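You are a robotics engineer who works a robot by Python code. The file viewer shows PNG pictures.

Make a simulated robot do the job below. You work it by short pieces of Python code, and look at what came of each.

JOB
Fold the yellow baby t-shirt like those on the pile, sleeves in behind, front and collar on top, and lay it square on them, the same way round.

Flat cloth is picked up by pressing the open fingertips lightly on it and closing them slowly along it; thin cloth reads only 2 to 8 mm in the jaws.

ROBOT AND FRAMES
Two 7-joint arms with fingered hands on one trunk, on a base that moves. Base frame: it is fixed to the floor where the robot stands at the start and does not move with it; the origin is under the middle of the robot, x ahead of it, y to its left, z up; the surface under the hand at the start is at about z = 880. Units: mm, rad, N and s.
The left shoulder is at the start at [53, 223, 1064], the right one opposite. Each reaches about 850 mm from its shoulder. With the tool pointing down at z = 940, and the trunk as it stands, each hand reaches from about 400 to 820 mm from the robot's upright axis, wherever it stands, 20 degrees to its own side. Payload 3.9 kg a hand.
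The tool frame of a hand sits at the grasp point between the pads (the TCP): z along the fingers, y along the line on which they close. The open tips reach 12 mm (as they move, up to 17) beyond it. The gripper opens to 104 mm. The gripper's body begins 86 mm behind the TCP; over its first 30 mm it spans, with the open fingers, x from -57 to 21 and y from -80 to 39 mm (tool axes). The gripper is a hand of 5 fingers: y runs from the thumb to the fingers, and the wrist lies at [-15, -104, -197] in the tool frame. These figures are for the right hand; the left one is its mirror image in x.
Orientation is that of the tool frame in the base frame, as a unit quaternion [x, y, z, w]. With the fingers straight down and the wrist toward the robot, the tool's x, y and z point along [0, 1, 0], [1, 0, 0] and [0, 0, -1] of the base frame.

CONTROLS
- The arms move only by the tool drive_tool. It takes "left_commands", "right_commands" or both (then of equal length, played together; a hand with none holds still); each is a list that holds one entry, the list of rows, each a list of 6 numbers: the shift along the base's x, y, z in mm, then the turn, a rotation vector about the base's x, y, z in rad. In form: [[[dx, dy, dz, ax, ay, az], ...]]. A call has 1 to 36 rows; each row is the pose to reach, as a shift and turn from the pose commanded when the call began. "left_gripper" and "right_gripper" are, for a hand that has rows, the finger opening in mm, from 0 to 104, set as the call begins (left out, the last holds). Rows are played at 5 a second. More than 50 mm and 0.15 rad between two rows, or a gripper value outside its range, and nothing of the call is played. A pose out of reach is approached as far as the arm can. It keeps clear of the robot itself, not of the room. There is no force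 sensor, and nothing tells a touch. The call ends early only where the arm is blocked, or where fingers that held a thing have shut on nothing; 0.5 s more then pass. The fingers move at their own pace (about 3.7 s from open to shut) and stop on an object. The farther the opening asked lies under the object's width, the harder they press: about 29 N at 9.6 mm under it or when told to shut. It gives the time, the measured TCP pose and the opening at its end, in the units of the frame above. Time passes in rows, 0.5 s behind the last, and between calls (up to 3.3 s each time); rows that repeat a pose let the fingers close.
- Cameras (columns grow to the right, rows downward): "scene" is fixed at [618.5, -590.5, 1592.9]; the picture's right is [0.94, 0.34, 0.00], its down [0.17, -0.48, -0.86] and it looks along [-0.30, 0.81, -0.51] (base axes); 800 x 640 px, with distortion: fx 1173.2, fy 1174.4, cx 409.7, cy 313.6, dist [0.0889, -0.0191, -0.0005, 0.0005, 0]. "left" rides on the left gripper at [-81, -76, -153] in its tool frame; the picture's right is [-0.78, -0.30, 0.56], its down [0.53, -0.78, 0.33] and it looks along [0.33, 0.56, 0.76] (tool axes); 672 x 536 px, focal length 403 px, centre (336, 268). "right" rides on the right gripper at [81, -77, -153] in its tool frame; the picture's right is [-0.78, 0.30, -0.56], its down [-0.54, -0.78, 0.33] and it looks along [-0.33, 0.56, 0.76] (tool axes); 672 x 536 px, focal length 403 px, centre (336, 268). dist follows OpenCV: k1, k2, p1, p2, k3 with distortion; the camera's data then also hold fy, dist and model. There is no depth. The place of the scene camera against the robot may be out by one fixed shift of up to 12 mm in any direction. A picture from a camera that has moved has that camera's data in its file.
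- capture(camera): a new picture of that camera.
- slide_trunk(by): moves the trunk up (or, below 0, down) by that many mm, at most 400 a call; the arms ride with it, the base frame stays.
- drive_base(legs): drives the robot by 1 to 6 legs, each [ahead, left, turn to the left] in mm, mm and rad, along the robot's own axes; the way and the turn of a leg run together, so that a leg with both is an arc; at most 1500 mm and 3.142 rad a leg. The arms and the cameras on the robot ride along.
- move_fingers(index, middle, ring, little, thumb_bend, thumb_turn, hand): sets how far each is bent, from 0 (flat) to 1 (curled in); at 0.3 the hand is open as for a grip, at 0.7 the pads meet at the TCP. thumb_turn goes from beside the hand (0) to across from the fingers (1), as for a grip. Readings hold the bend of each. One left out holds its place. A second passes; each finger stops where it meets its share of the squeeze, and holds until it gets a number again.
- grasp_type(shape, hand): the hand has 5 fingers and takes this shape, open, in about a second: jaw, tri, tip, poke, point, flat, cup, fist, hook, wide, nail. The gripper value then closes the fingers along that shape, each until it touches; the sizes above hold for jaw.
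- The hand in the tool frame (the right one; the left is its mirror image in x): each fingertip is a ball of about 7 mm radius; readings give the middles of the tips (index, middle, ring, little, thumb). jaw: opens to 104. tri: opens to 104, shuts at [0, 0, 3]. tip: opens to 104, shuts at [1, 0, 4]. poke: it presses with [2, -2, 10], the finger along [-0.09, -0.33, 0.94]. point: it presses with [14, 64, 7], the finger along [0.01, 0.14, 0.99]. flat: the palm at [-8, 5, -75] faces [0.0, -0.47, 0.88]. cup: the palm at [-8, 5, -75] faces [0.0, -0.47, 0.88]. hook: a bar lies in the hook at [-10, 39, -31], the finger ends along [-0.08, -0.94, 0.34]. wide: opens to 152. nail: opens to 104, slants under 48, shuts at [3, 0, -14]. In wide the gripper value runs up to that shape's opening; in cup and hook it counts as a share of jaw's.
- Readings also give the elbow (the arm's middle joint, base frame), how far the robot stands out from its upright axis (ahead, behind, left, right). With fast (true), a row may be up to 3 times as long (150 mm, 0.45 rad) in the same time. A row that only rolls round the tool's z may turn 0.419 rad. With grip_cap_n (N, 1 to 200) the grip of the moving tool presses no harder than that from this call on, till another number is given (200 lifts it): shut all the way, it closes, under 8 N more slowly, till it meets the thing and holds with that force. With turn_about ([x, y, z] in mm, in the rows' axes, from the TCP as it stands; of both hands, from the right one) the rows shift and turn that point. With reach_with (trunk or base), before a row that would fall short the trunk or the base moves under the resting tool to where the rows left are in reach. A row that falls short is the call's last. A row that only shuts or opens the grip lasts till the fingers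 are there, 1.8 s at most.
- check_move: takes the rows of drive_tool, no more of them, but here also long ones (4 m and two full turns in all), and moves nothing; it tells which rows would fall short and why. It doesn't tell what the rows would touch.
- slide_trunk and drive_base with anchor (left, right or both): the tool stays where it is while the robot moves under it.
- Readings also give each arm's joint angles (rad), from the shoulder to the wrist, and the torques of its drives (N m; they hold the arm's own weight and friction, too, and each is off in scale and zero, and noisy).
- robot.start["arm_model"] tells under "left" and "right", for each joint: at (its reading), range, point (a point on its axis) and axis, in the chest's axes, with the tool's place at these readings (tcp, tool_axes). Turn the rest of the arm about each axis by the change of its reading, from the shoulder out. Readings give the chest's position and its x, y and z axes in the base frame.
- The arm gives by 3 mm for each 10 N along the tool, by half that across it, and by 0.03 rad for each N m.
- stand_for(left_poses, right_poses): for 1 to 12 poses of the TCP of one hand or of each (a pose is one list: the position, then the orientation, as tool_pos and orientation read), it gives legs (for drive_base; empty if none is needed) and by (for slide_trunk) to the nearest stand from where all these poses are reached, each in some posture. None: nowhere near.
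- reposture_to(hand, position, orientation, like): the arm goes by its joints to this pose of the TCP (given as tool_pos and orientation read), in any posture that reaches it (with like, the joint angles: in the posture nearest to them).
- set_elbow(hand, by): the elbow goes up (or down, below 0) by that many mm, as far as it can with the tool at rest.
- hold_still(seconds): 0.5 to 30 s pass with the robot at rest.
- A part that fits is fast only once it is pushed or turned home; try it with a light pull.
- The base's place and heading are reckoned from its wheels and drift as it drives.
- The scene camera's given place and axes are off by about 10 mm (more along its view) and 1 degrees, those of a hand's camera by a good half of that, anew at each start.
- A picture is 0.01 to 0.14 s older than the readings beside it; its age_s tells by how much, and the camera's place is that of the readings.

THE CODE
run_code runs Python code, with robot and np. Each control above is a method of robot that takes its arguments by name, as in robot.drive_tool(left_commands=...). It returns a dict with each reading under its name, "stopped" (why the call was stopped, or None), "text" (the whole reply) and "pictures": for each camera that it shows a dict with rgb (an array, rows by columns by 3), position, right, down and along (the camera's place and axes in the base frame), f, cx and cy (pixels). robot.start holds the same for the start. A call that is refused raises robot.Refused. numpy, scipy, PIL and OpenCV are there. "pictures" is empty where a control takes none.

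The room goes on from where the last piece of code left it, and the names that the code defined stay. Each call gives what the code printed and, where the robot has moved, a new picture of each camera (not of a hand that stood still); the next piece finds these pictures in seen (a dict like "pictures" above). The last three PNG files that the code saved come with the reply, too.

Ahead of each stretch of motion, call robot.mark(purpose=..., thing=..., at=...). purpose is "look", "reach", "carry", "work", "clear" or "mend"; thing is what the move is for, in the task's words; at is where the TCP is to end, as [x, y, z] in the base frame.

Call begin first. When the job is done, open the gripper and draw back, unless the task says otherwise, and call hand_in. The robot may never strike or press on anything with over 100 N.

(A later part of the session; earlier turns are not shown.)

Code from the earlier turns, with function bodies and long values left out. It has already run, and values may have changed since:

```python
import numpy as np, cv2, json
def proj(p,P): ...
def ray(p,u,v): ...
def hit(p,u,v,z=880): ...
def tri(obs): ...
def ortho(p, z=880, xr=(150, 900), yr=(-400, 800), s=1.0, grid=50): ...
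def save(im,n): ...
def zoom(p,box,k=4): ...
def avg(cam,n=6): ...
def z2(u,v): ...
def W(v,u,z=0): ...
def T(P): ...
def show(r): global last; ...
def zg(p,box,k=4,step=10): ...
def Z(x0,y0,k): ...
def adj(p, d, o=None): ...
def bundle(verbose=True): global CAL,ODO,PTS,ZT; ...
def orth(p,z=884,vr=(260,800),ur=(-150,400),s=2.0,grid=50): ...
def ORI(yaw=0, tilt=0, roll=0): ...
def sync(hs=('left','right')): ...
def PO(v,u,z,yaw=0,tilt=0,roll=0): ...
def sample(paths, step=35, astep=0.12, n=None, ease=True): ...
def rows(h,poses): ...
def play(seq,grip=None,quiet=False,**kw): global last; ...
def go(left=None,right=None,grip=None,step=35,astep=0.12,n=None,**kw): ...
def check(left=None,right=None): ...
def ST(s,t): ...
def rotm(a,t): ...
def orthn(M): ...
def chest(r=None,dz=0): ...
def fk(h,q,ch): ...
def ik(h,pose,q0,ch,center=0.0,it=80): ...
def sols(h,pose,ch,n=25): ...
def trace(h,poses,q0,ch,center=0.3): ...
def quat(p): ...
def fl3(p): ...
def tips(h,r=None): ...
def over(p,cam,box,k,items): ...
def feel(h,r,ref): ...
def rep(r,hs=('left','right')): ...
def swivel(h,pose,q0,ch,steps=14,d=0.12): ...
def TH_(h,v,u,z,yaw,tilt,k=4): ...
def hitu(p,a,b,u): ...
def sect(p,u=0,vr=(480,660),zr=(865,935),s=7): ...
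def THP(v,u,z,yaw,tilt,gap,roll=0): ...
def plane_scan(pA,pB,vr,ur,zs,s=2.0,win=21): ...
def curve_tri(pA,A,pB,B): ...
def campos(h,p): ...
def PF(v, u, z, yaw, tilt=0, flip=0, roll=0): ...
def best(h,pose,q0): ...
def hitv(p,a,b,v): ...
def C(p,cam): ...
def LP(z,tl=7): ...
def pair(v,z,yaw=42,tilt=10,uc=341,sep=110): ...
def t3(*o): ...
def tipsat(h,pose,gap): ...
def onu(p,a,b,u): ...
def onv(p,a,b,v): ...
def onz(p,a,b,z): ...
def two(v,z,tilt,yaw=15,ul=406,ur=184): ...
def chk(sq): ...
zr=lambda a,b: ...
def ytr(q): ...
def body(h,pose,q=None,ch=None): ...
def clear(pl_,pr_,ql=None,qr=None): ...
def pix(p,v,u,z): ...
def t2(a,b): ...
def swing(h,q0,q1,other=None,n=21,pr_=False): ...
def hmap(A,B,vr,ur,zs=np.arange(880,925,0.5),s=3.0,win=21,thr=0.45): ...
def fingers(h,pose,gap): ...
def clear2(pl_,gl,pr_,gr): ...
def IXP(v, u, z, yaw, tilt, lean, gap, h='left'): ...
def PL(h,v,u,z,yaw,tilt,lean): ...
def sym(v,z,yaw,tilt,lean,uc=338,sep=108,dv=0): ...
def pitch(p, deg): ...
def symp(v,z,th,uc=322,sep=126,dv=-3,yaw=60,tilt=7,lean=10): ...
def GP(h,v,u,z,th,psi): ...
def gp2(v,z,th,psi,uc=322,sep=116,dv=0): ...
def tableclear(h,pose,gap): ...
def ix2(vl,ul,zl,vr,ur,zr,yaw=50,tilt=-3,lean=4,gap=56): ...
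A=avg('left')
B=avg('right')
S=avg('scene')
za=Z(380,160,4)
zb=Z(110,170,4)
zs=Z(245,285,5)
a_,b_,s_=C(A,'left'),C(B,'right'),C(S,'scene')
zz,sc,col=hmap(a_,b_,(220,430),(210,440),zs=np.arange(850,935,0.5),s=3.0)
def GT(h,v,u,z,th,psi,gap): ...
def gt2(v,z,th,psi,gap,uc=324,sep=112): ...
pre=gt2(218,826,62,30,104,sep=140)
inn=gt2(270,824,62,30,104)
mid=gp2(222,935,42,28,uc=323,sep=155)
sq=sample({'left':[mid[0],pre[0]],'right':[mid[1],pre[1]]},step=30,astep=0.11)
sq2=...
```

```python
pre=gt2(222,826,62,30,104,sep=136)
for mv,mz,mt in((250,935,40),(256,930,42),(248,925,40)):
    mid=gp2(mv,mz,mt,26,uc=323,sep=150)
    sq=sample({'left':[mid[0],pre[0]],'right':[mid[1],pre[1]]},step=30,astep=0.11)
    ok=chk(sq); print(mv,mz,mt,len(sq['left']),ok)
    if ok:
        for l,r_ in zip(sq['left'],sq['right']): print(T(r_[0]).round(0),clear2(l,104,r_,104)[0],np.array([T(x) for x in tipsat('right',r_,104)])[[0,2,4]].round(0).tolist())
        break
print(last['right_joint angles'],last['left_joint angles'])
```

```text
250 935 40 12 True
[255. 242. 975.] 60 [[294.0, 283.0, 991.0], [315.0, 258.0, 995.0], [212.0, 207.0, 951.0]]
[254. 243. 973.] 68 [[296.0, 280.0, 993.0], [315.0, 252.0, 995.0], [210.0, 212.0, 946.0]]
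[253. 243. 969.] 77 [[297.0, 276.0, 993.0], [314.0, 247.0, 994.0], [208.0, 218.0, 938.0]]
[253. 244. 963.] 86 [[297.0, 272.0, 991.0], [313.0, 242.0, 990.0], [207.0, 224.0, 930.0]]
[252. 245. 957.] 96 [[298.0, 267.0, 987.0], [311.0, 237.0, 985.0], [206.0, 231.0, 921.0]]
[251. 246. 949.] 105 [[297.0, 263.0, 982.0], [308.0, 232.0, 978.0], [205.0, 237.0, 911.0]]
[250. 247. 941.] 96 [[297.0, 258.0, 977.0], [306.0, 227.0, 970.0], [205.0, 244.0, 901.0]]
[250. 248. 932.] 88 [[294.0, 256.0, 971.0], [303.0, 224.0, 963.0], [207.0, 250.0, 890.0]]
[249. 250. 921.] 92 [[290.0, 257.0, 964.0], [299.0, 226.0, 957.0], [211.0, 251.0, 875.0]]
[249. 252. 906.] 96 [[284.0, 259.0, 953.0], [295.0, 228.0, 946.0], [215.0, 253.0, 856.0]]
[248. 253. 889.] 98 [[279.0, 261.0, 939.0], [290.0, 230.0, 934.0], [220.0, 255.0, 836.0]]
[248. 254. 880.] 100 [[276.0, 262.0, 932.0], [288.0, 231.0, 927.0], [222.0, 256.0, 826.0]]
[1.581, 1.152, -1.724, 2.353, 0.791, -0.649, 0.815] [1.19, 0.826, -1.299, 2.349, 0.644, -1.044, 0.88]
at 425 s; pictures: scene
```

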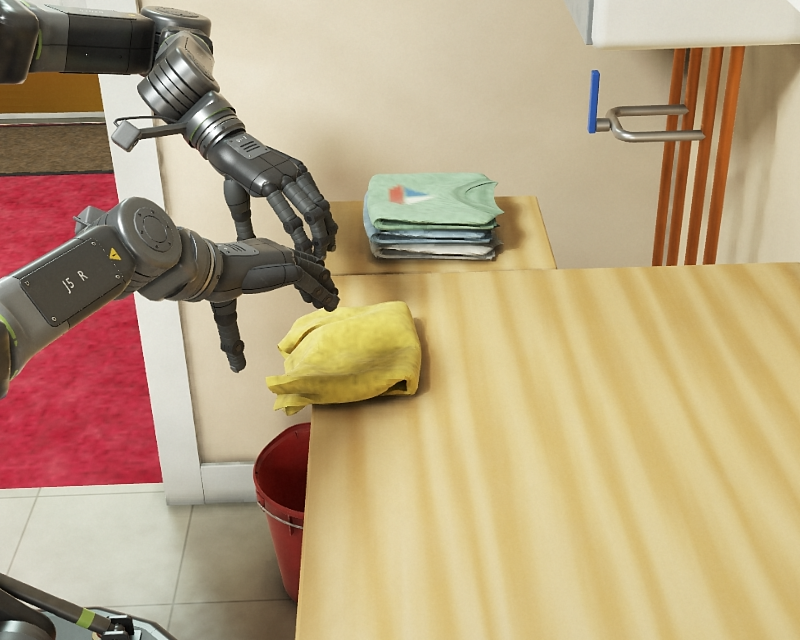

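```python
robot.mark(purpose='reach',thing='open end of the folded yellow t-shirt',at=fl3(gp2(272,886,62,30,324,112)[1][0]))
r=play(sq,{'left':104,'right':104})
A=avg('left');B=avg('right');S=avg('scene')
save(cv2.resize(A['rgb'],None,fx=1.6,fy=1.6,interpolation=cv2.INTER_CUBIC),'a');save(cv2.resize(B['rgb'],None,fx=1.6,fy=1.6,interpolation=cv2.INTER_CUBIC),'b');save(zoom(S,(150,220,450,480),3),'s')
for h in('left','right'): print(np.array([T(x) for x in tips(h)]).round(0).tolist())
```

```text
t 428.2 stopped None
left vuz [247.23 393.8  881.1 ] gap 97.2 q [0.572, 0.613, 0.288, 0.462] elbow [-45.21 784.3  921.  ] j [0.312, 0.693, -1.272, 2.023, -1.489, -0.911, 2.159]
right vuz [247.14 254.56 880.8 ] gap 95.3 q [0.357, 0.76, 0.535, 0.096] elbow [ -36.57 -113.52  995.  ] j [0.531, 0.963, -1.518, 2.054, -1.515, -1.033, 2.433]
left err [-0.65  0.3   0.9 ] 0.008 rows 12
right err [-0.74  0.06  0.6 ] 0.006 rows 12
[[274.0, 388.0, 933.0], [283.0, 402.0, 929.0], [287.0, 419.0, 928.0], [278.0, 441.0, 929.0], [220.0, 393.0, 829.0]]
[[273.0, 262.0, 929.0], [283.0, 247.0, 928.0], [287.0, 230.0, 926.0], [278.0, 209.0, 927.0], [220.0, 255.0, 829.0]]
at 435 s; pictures: scene, right, left, a.png, b.png, s.png
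```

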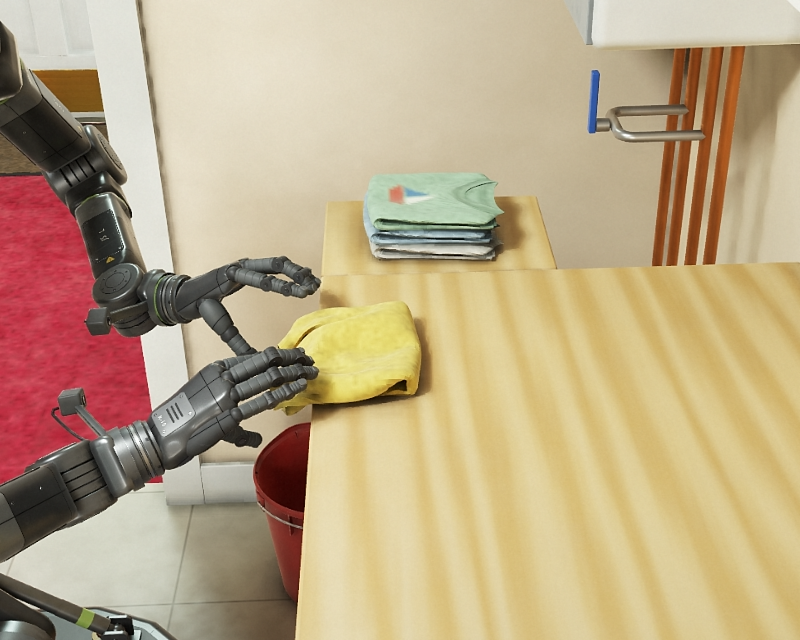

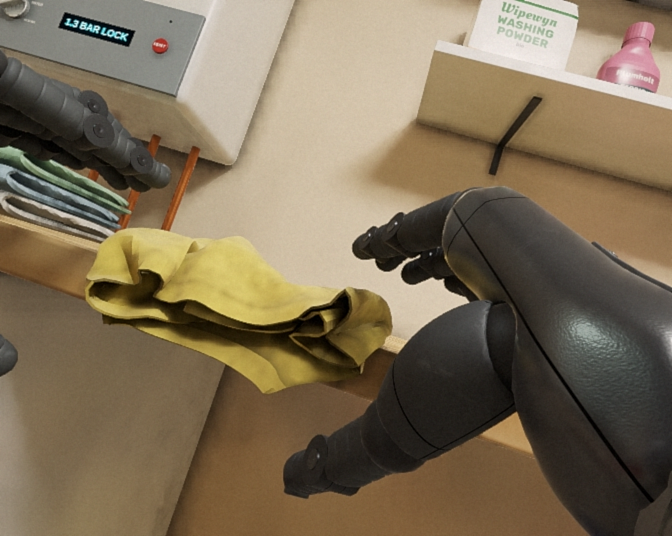

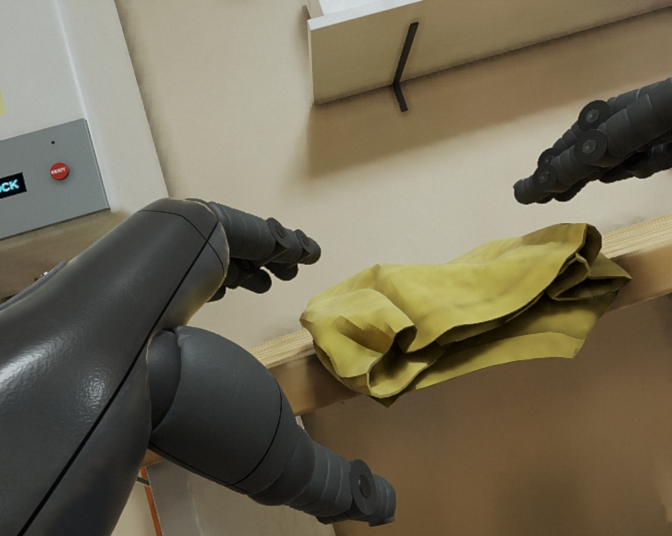

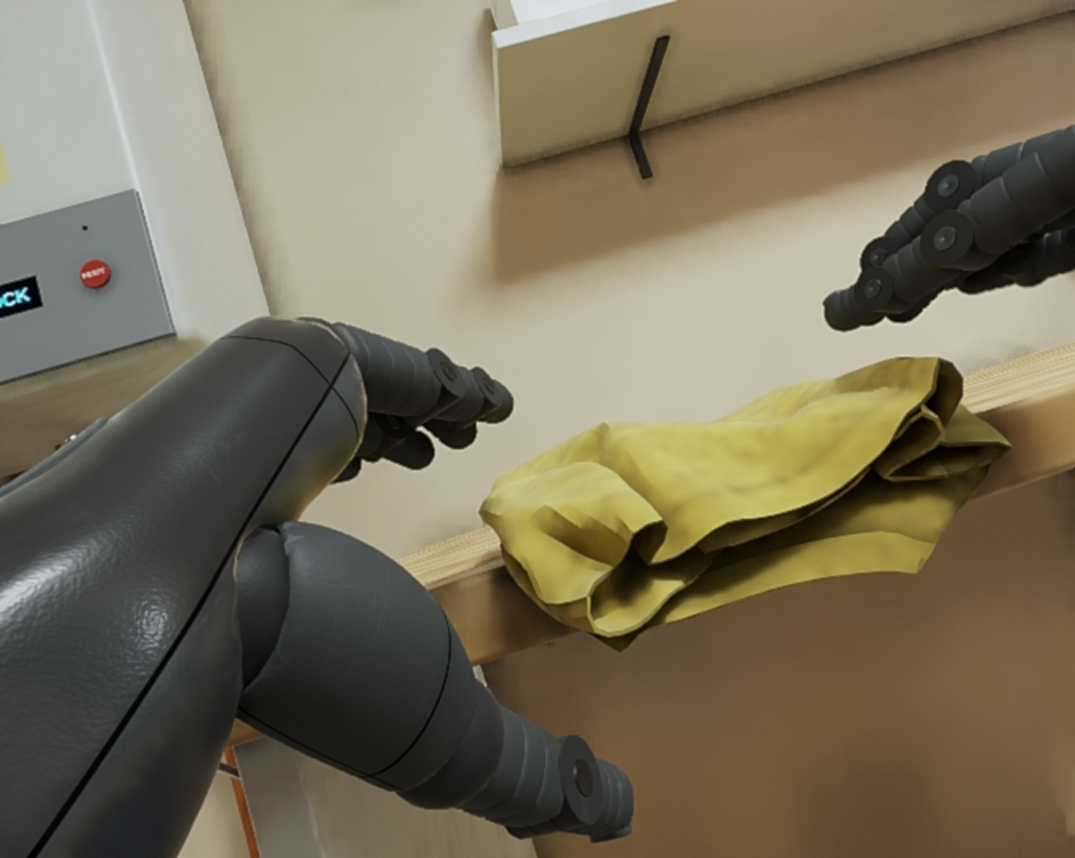

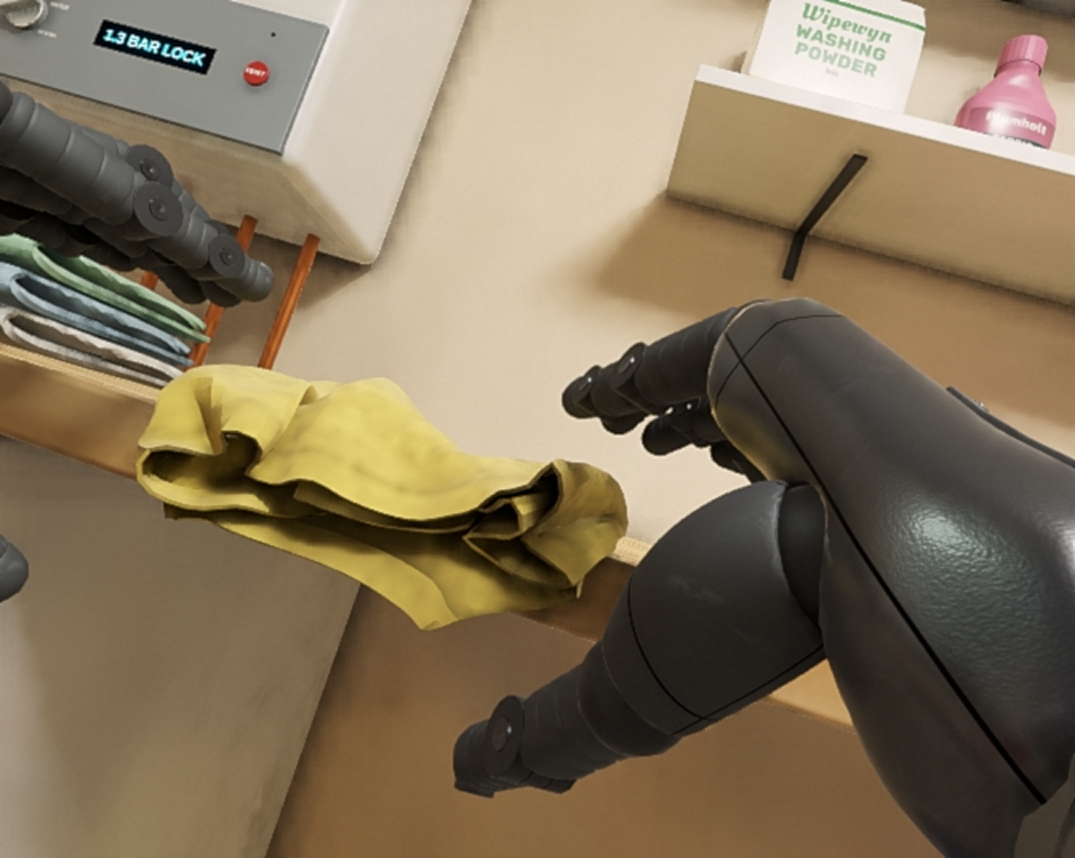

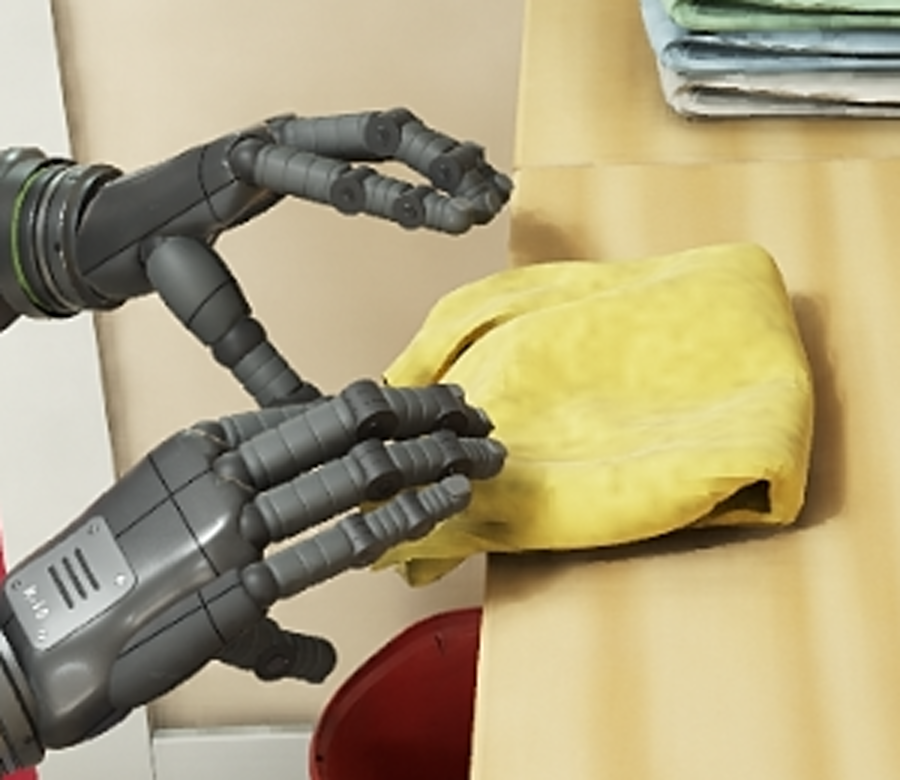

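```python
save(zoom(A,(290,210,640,420),4),'a');save(zoom(B,(70,210,410,410),4),'b')
a_,b_,s_=C(A,'left'),C(B,'right'),C(S,'scene')
print(T(a_['position']),T(b_['position']))
z1=Z(0,0,1.6)
print('R collar');t3((a_,*z1(917,573)),(b_,*z1(422,630)))
print('L collar');t3((a_,*z1(621,652)),(b_,*z1(165,519)))
print('R hem corner');t3((a_,*z1(1012,446)),(b_,*z1(574,586)))
print('L hem corner');t3((a_,*z1(590,598)),(b_,*z1(140,452)))
r=robot.capture(camera='scene');print(r.get('left_finger_gap'),r.get('right_finger_gap'),r.get('left_fingertips'),r.get('right_fingertips'))
```

```text
[ 58.9  394.66 900.1 ] [ 53.85 250.59 892.69]
R collar
[250.7 282.5 843.8] [array([0.1, 0.2]), array([ 0.1, -0.2])]
L collar
[256.8 374.5 848.3] [array([0., 0.]), array([ 0., -0.])]
R hem corner
[245.6 243.5 871.3] [array([0.2, 0.5]), array([ 0.2, -0.5])]
L hem corner
[241.1 379.8 868.4] [array([0.3, 1.1]), array([ 0.5, -0.9])]
None None None None
at 437 s; pictures: a.png, b.png
```

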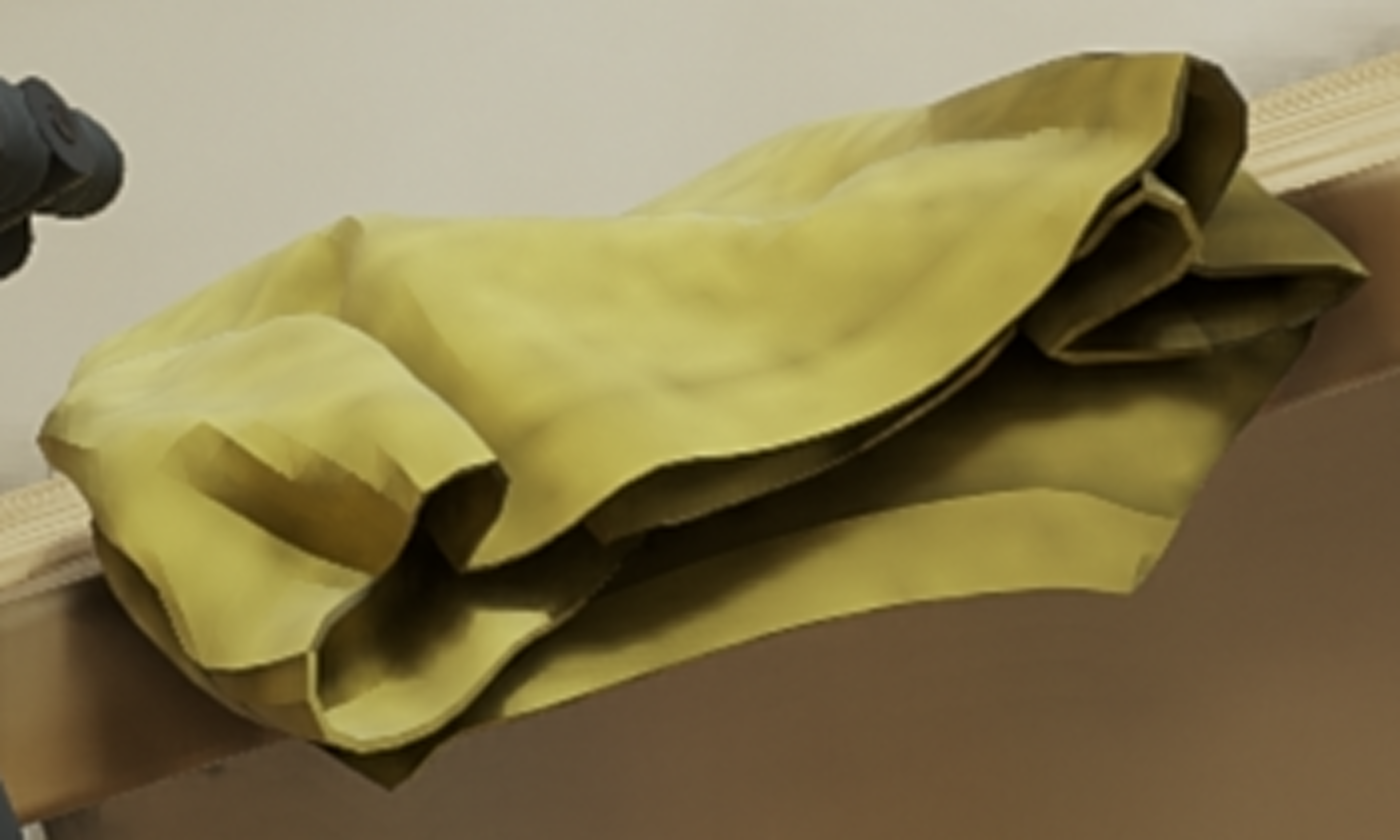

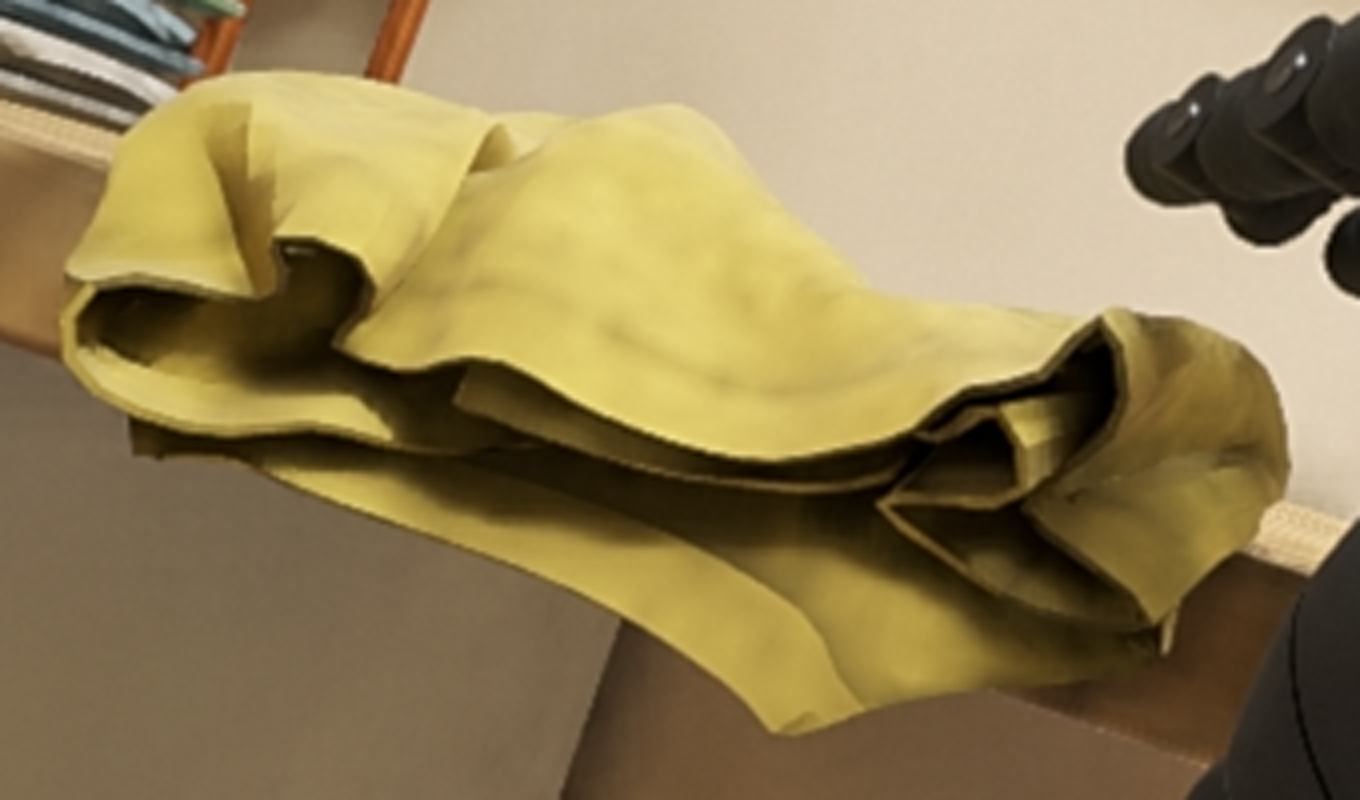

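```python
print('R shoulder');t3((a_,*Z(290,210,4)(1315,325)),(b_,*Z(70,210,4)(1165,645)))
inn=gt2(268,824,62,30,104,uc=323,sep=110)
sq=sample({'left':[inn[0]],'right':[inn[1]]},step=14)
assert chk(sq)
r=play(sq); REF=r
for h in('left','right'): print(np.array([T(x) for x in tips(h)]).round(0).tolist())
A=avg('left',3);B=avg('right',3)
save(zoom(A,(200,160,620,536),2.5),'a');save(zoom(B,(52,160,472,536),2.5),'b')
```

```text
R shoulder
[260.4 241.2 866.5] [array([-0.7, -1.8]), array([-0.7,  1.8])]
t 441.8 stopped None
left vuz [292.65 380.02 878.7 ] gap 97.2 q [0.572, 0.613, 0.288, 0.462] elbow [-17.51 764.66 918.  ] j [0.405, 0.618, -1.255, 1.902, -1.433, -0.859, 2.187]
right vuz [293.67 266.29 878.4 ] gap 95.3 q [0.357, 0.76, 0.535, 0.096] elbow [-11.16 -95.65 988.  ] j [0.611, 0.881, -1.494, 1.941, -1.452, -0.969, 2.459]
left err [-1.22  0.52  0.5 ] 0.008 rows 5
right err [-0.2  -0.21  0.2 ] 0.006 rows 5
[[319.0, 374.0, 931.0], [328.0, 388.0, 926.0], [332.0, 405.0, 925.0], [323.0, 427.0, 926.0], [266.0, 379.0, 826.0]]
[[320.0, 273.0, 929.0], [329.0, 259.0, 926.0], [334.0, 242.0, 923.0], [325.0, 220.0, 925.0], [267.0, 267.0, 827.0]]
at 444 s; pictures: scene, right, left, a.png, b.png
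```

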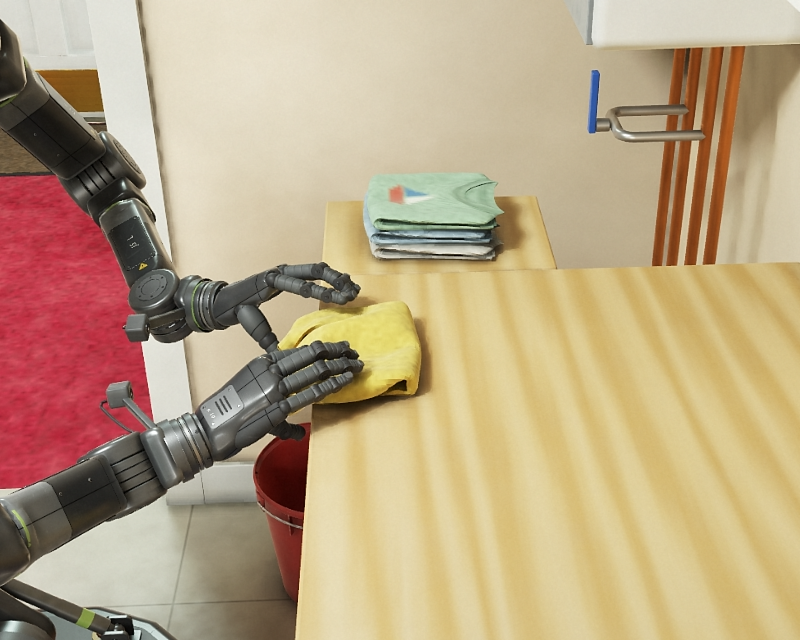

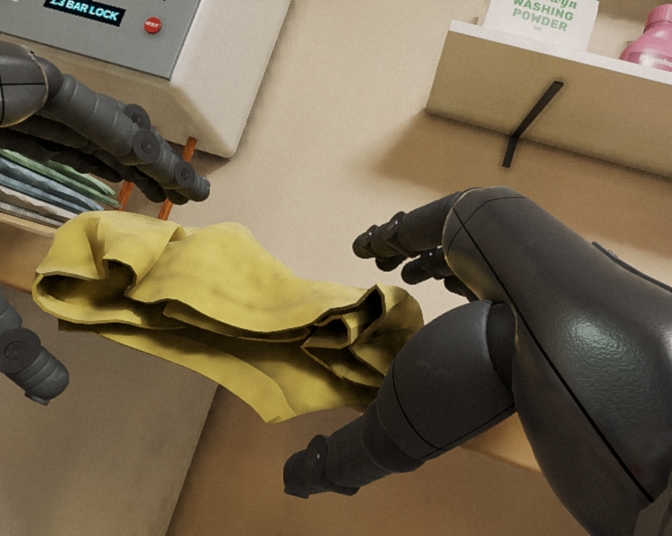

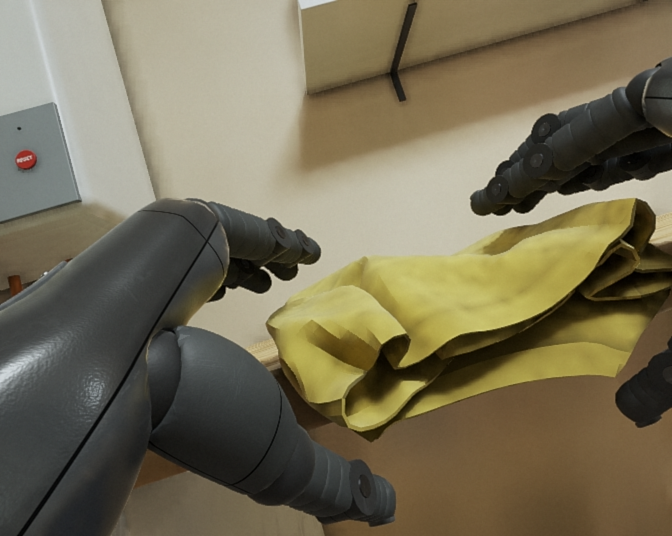

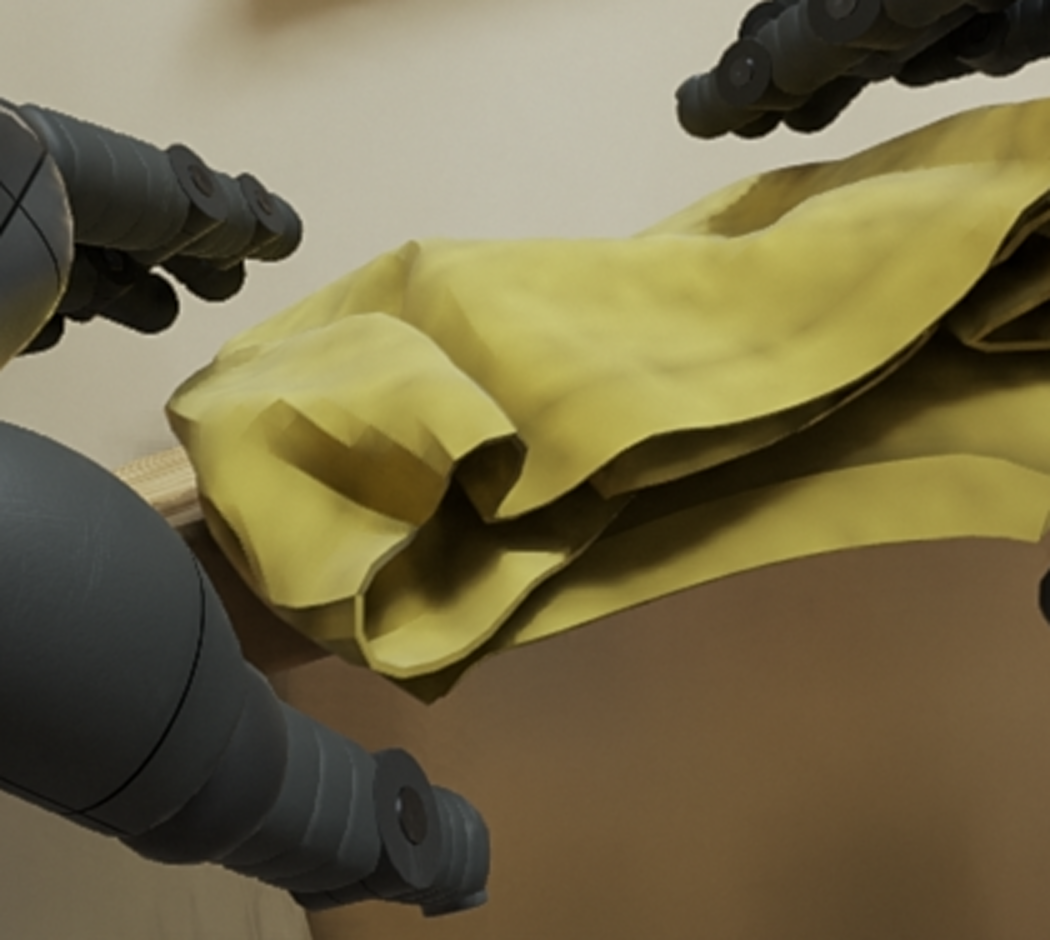

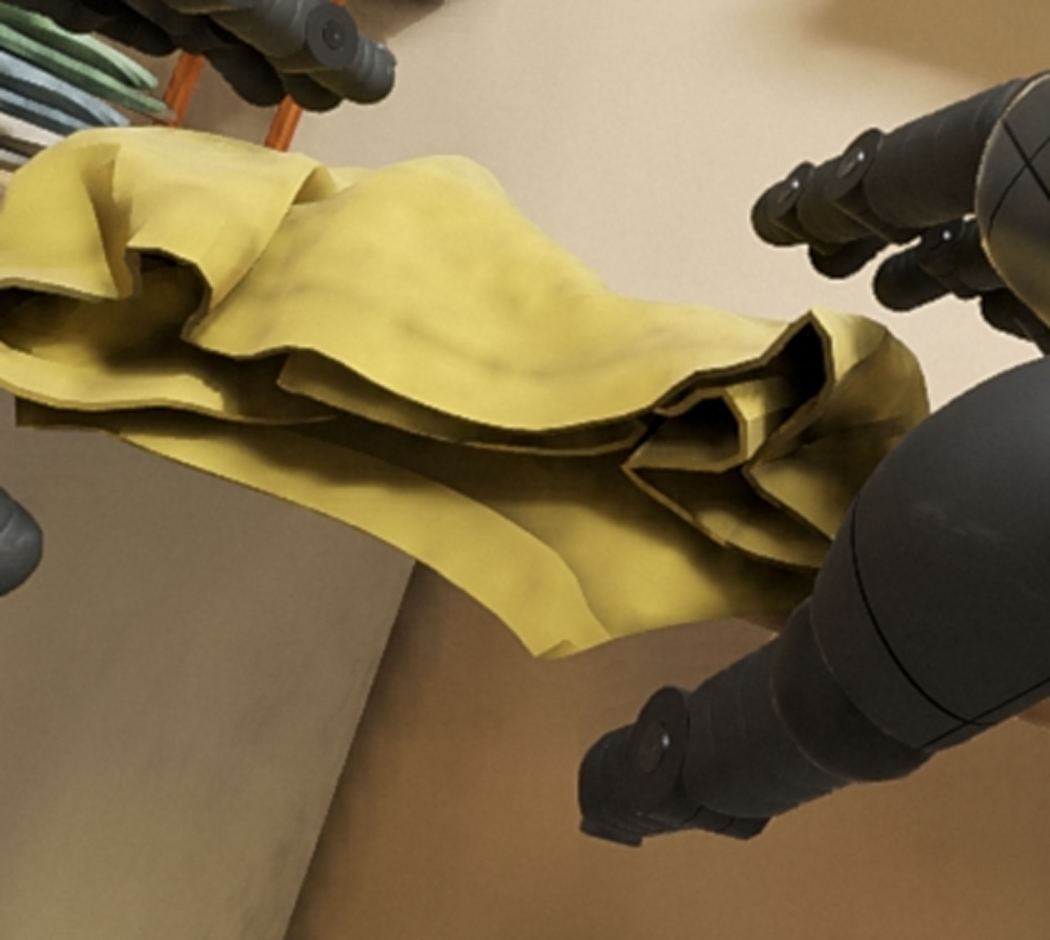

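```python
gaps=[97-5.6*i for i in range(1,18)]+[2,2]
def thz(g): return np.interp(g,[4,20,50,97],[879,873,860,827])
def thv(g): return np.interp(g,[4,20,50,97],[268,268,268,268.5])
L=[];R_s=[]
for g in gaps:
    g=max(g-5,4)   # the arm follows late
    p=gt2(thv(g),thz(g),62,30,g,uc=323,sep=110); L.append(p[0]);R_s.append(p[1])
sq={'left':L,'right':R_s}
print([T(p[0]).round(0).tolist() for p in R_s[::3]],T(R_s[-1][0]))
assert chk(sq)
robot.mark(purpose='reach',thing='open end of the folded yellow t-shirt',at=fl3(R_s[-1][0]))
r=play(sq,{'left':0,'right':0}); rep(r)
for h in('left','right'): print(np.array([T(x) for x in tips(h)]).round(0).tolist())
A=avg('left',3);B=avg('right',3);S=avg('scene',3)
save(zoom(A,(200,160,672,500),2.5),'a');save(zoom(B,(0,160,472,500),2.5),'b');save(zoom(S,(150,220,450,480),3),'s')
```

```text
[[290.0, 266.0, 881.0], [286.0, 266.0, 885.0], [282.0, 266.0, 890.0], [278.0, 266.0, 890.0], [274.0, 266.0, 890.0], [270.0, 266.0, 889.0], [270.0, 266.0, 889.0]] [270.4  266.5  889.05]
t 451.0 stopped None
left vuz [267.83 379.57 891.9 ] gap 0.0 q [0.575, 0.609, 0.289, 0.464] elbow [-29.41 772.63 919.  ] j [0.365, 0.646, -1.257, 1.993, -1.429, -0.876, 2.124]
right vuz [269.92 266.38 891.7 ] gap 22.4 q [0.353, 0.759, 0.538, 0.098] elbow [ -22.1  -104.21  992.  ] j [0.578, 0.92, -1.496, 2.028, -1.461, -0.993, 2.409]
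left err [-2.58  0.07  2.85] 0.005 rows 19
right err [-0.48 -0.12  2.65] 0.007 rows 19
left z 891.9 cmd 889.0 F [1.31 0.27 4.83] dt [-2.28  0.89 -1.78 -1.27  0.75  0.53 -0.01] gap 0.0 tips [[-9.2, 2.7, 4.2], [10.9, 7.2, 6.7], [-0.6, -10.9, 3.8]]
right z 891.7 cmd 889.0 F [2.35 0.34 4.43] dt [-2.8   0.08 -2.15 -0.74  0.59  0.68  0.02] gap 22.4 tips [[6.2, 54.8, 4.3], [-12.1, 9.3, 6.6], [0.4, -8.0, 4.6]]
[[268.0, 370.0, 895.0], [281.0, 386.0, 893.0], [281.0, 403.0, 886.0], [278.0, 423.0, 889.0], [265.0, 377.0, 881.0]]
[[296.0, 274.0, 940.0], [285.0, 259.0, 894.0], [286.0, 242.0, 890.0], [280.0, 223.0, 889.0], [270.0, 269.0, 883.0]]
at 452 s; pictures: scene, right, left, a.png, b.png, s.png
```

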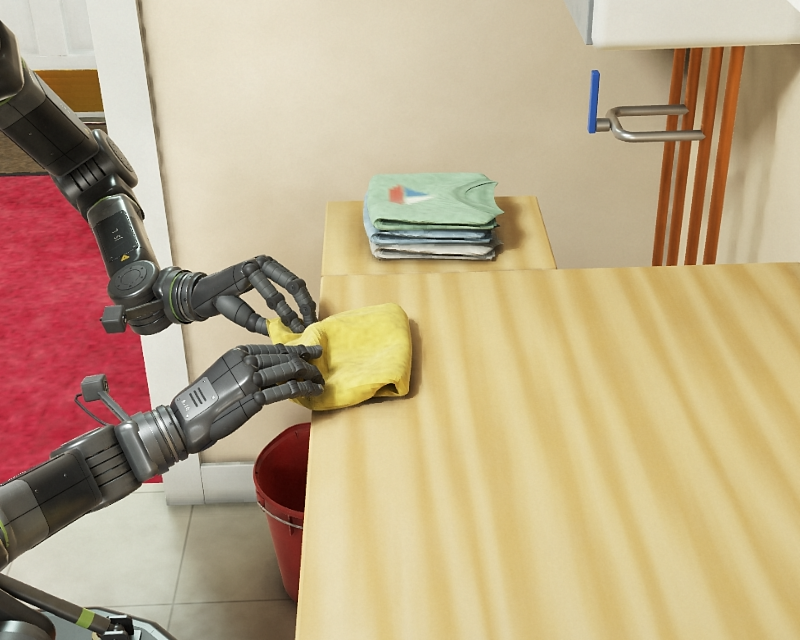

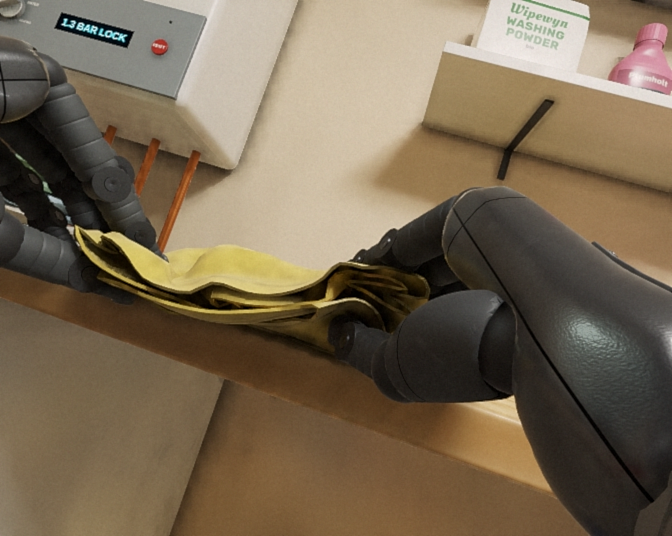

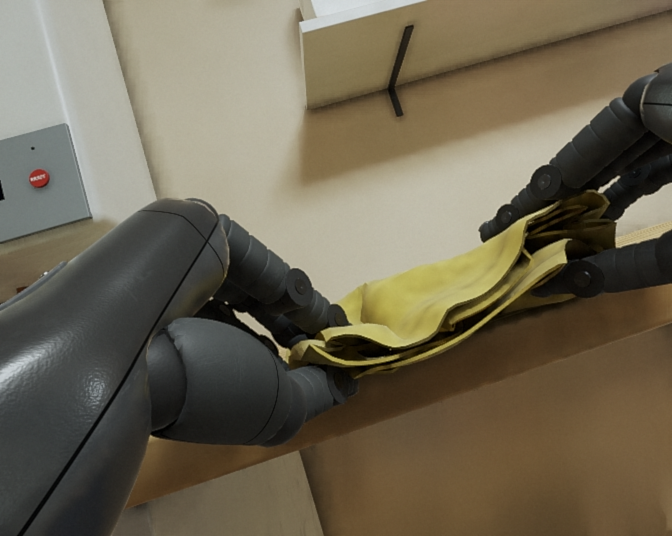

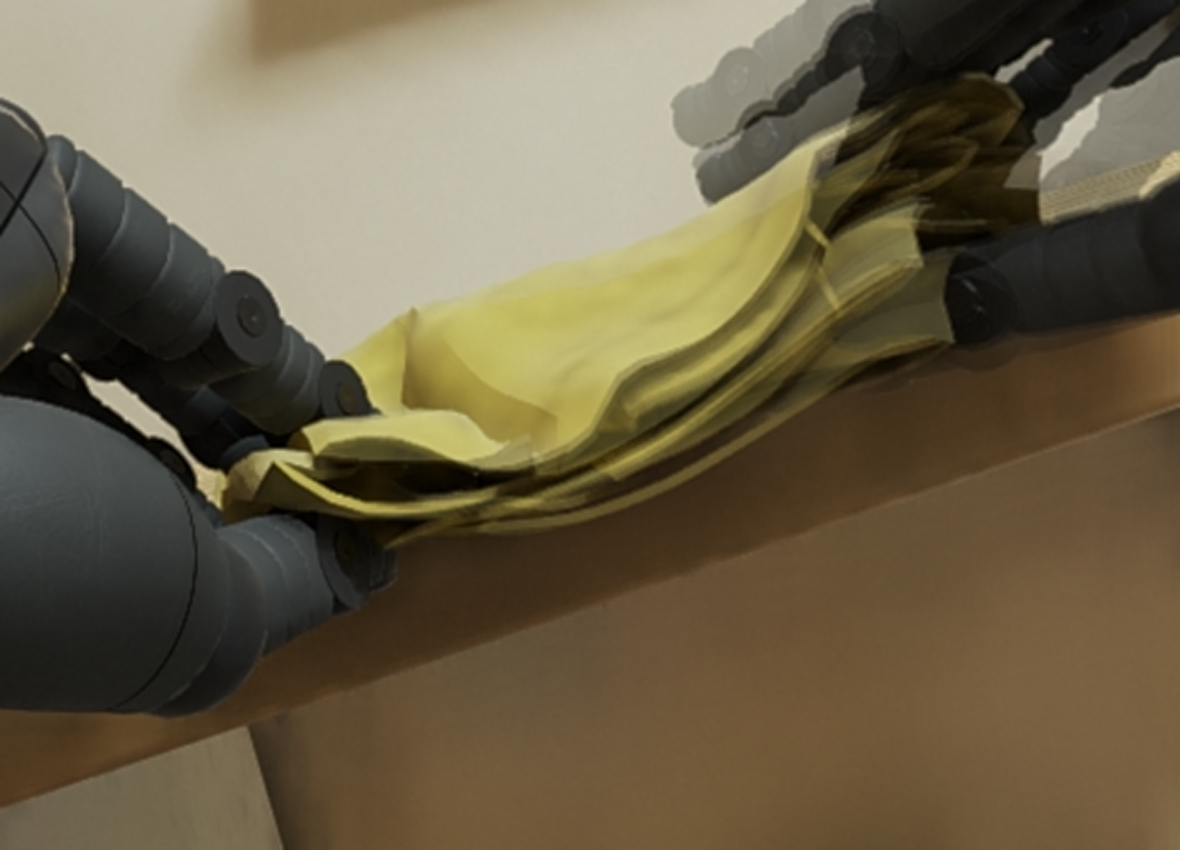

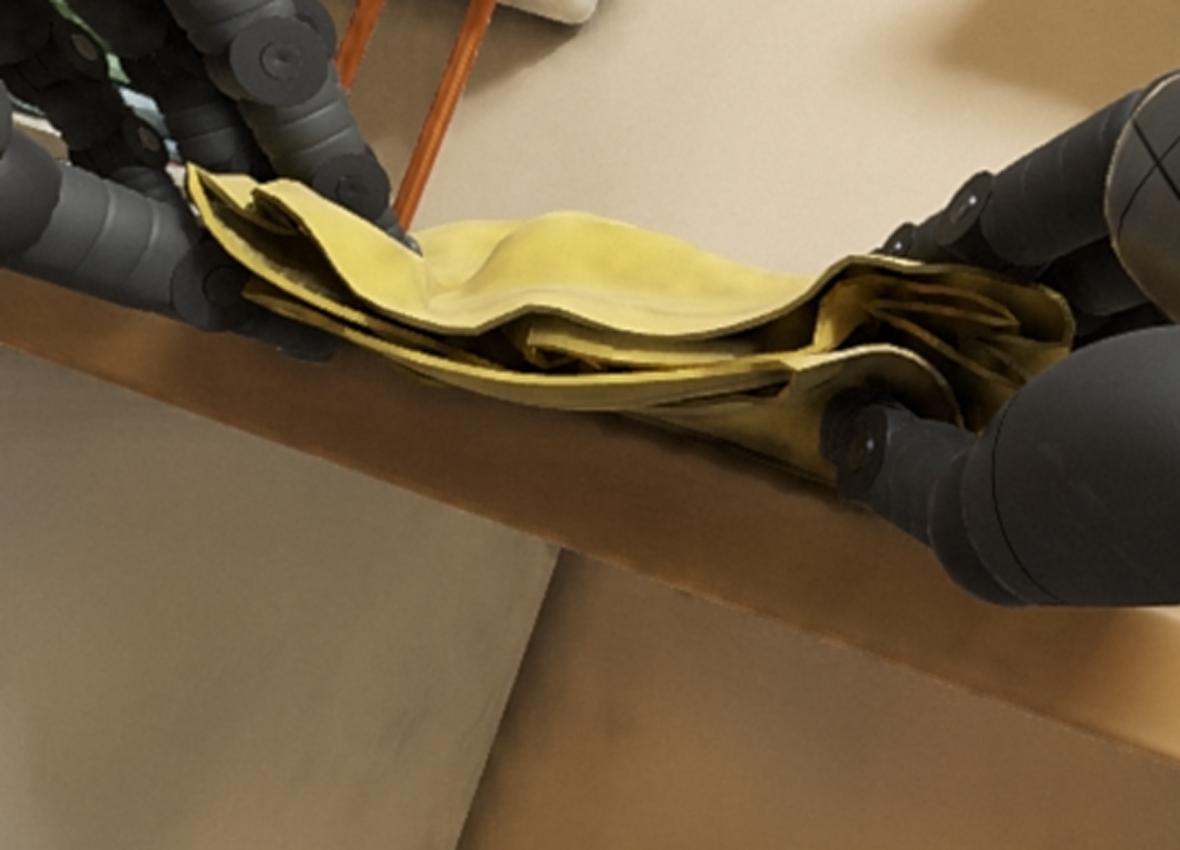

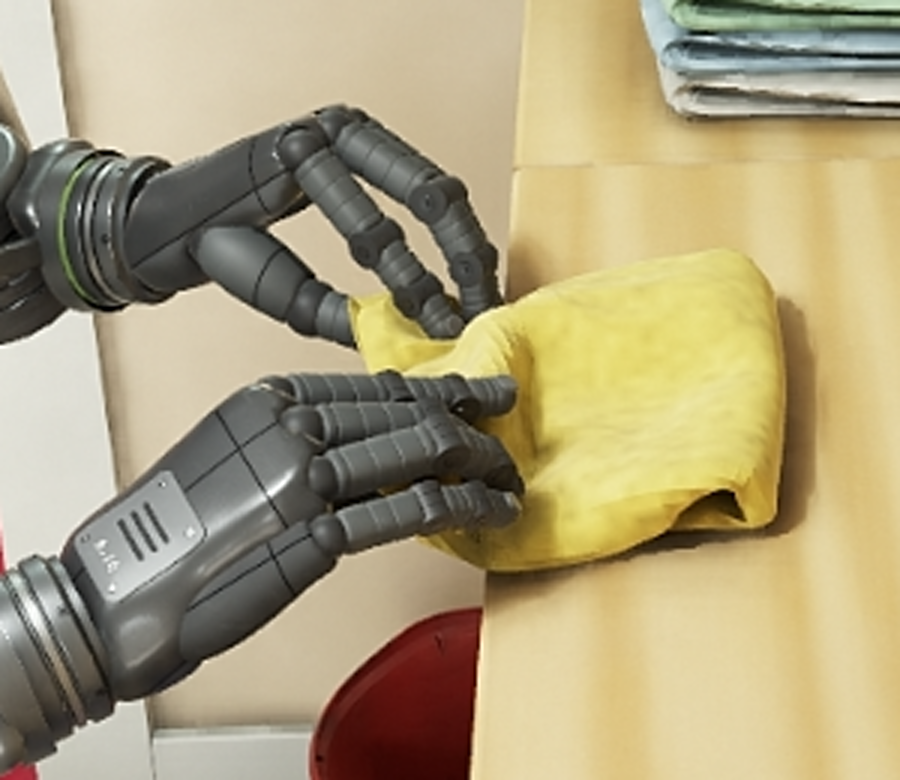

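```python
r=robot.hold_still(seconds=1.0); show(r); rep(r)
print(r['left_bend'],r['right_bend'])
A=avg('left',3);B=avg('right',3);S=avg('scene',3)
save(zoom(A,(200,160,672,500),2.5),'a');save(zoom(B,(0,160,472,500),2.5),'b');save(zoom(S,(150,220,450,480),3),'s')
```

```text
t 453.1 stopped None
left vuz [267.92 379.53 892.1 ] gap 0.0 q [0.575, 0.609, 0.289, 0.464] elbow [-29.41 772.63 919.  ] j [0.365, 0.646, -1.257, 1.993, -1.429, -0.876, 2.124]
right vuz [269.55 266.52 890.2 ] gap 23.2 q [0.354, 0.76, 0.537, 0.098] elbow [ -22.1  -104.21  992.  ] j [0.576, 0.92, -1.496, 2.026, -1.459, -0.991, 2.409]
left z 892.1 cmd 889.0 F [0.69 0.47 4.96] dt [-2.3   0.52 -1.66 -1.29  0.8   0.5  -0.06] gap 0.0 tips [[-9.2, 2.7, 4.2], [12.0, 6.9, 5.8], [-0.6, -10.9, 3.8]]
right z 890.2 cmd 889.0 F [ 1.8  -0.05  2.45] dt [-1.44  0.36 -1.35 -0.29  0.27  0.48  0.04] gap 23.2 tips [[5.3, 39.2, 7.4], [-12.6, 12.7, 5.7], [2.7, 3.5, 0.3]]
[0.7, 0.68, 0.71, 0.72, 0.7, 1.0] [0.41, 0.64, 0.58, 0.56, 0.76, 1.0]
at 453 s; pictures: scene, a.png, b.png, s.png
```

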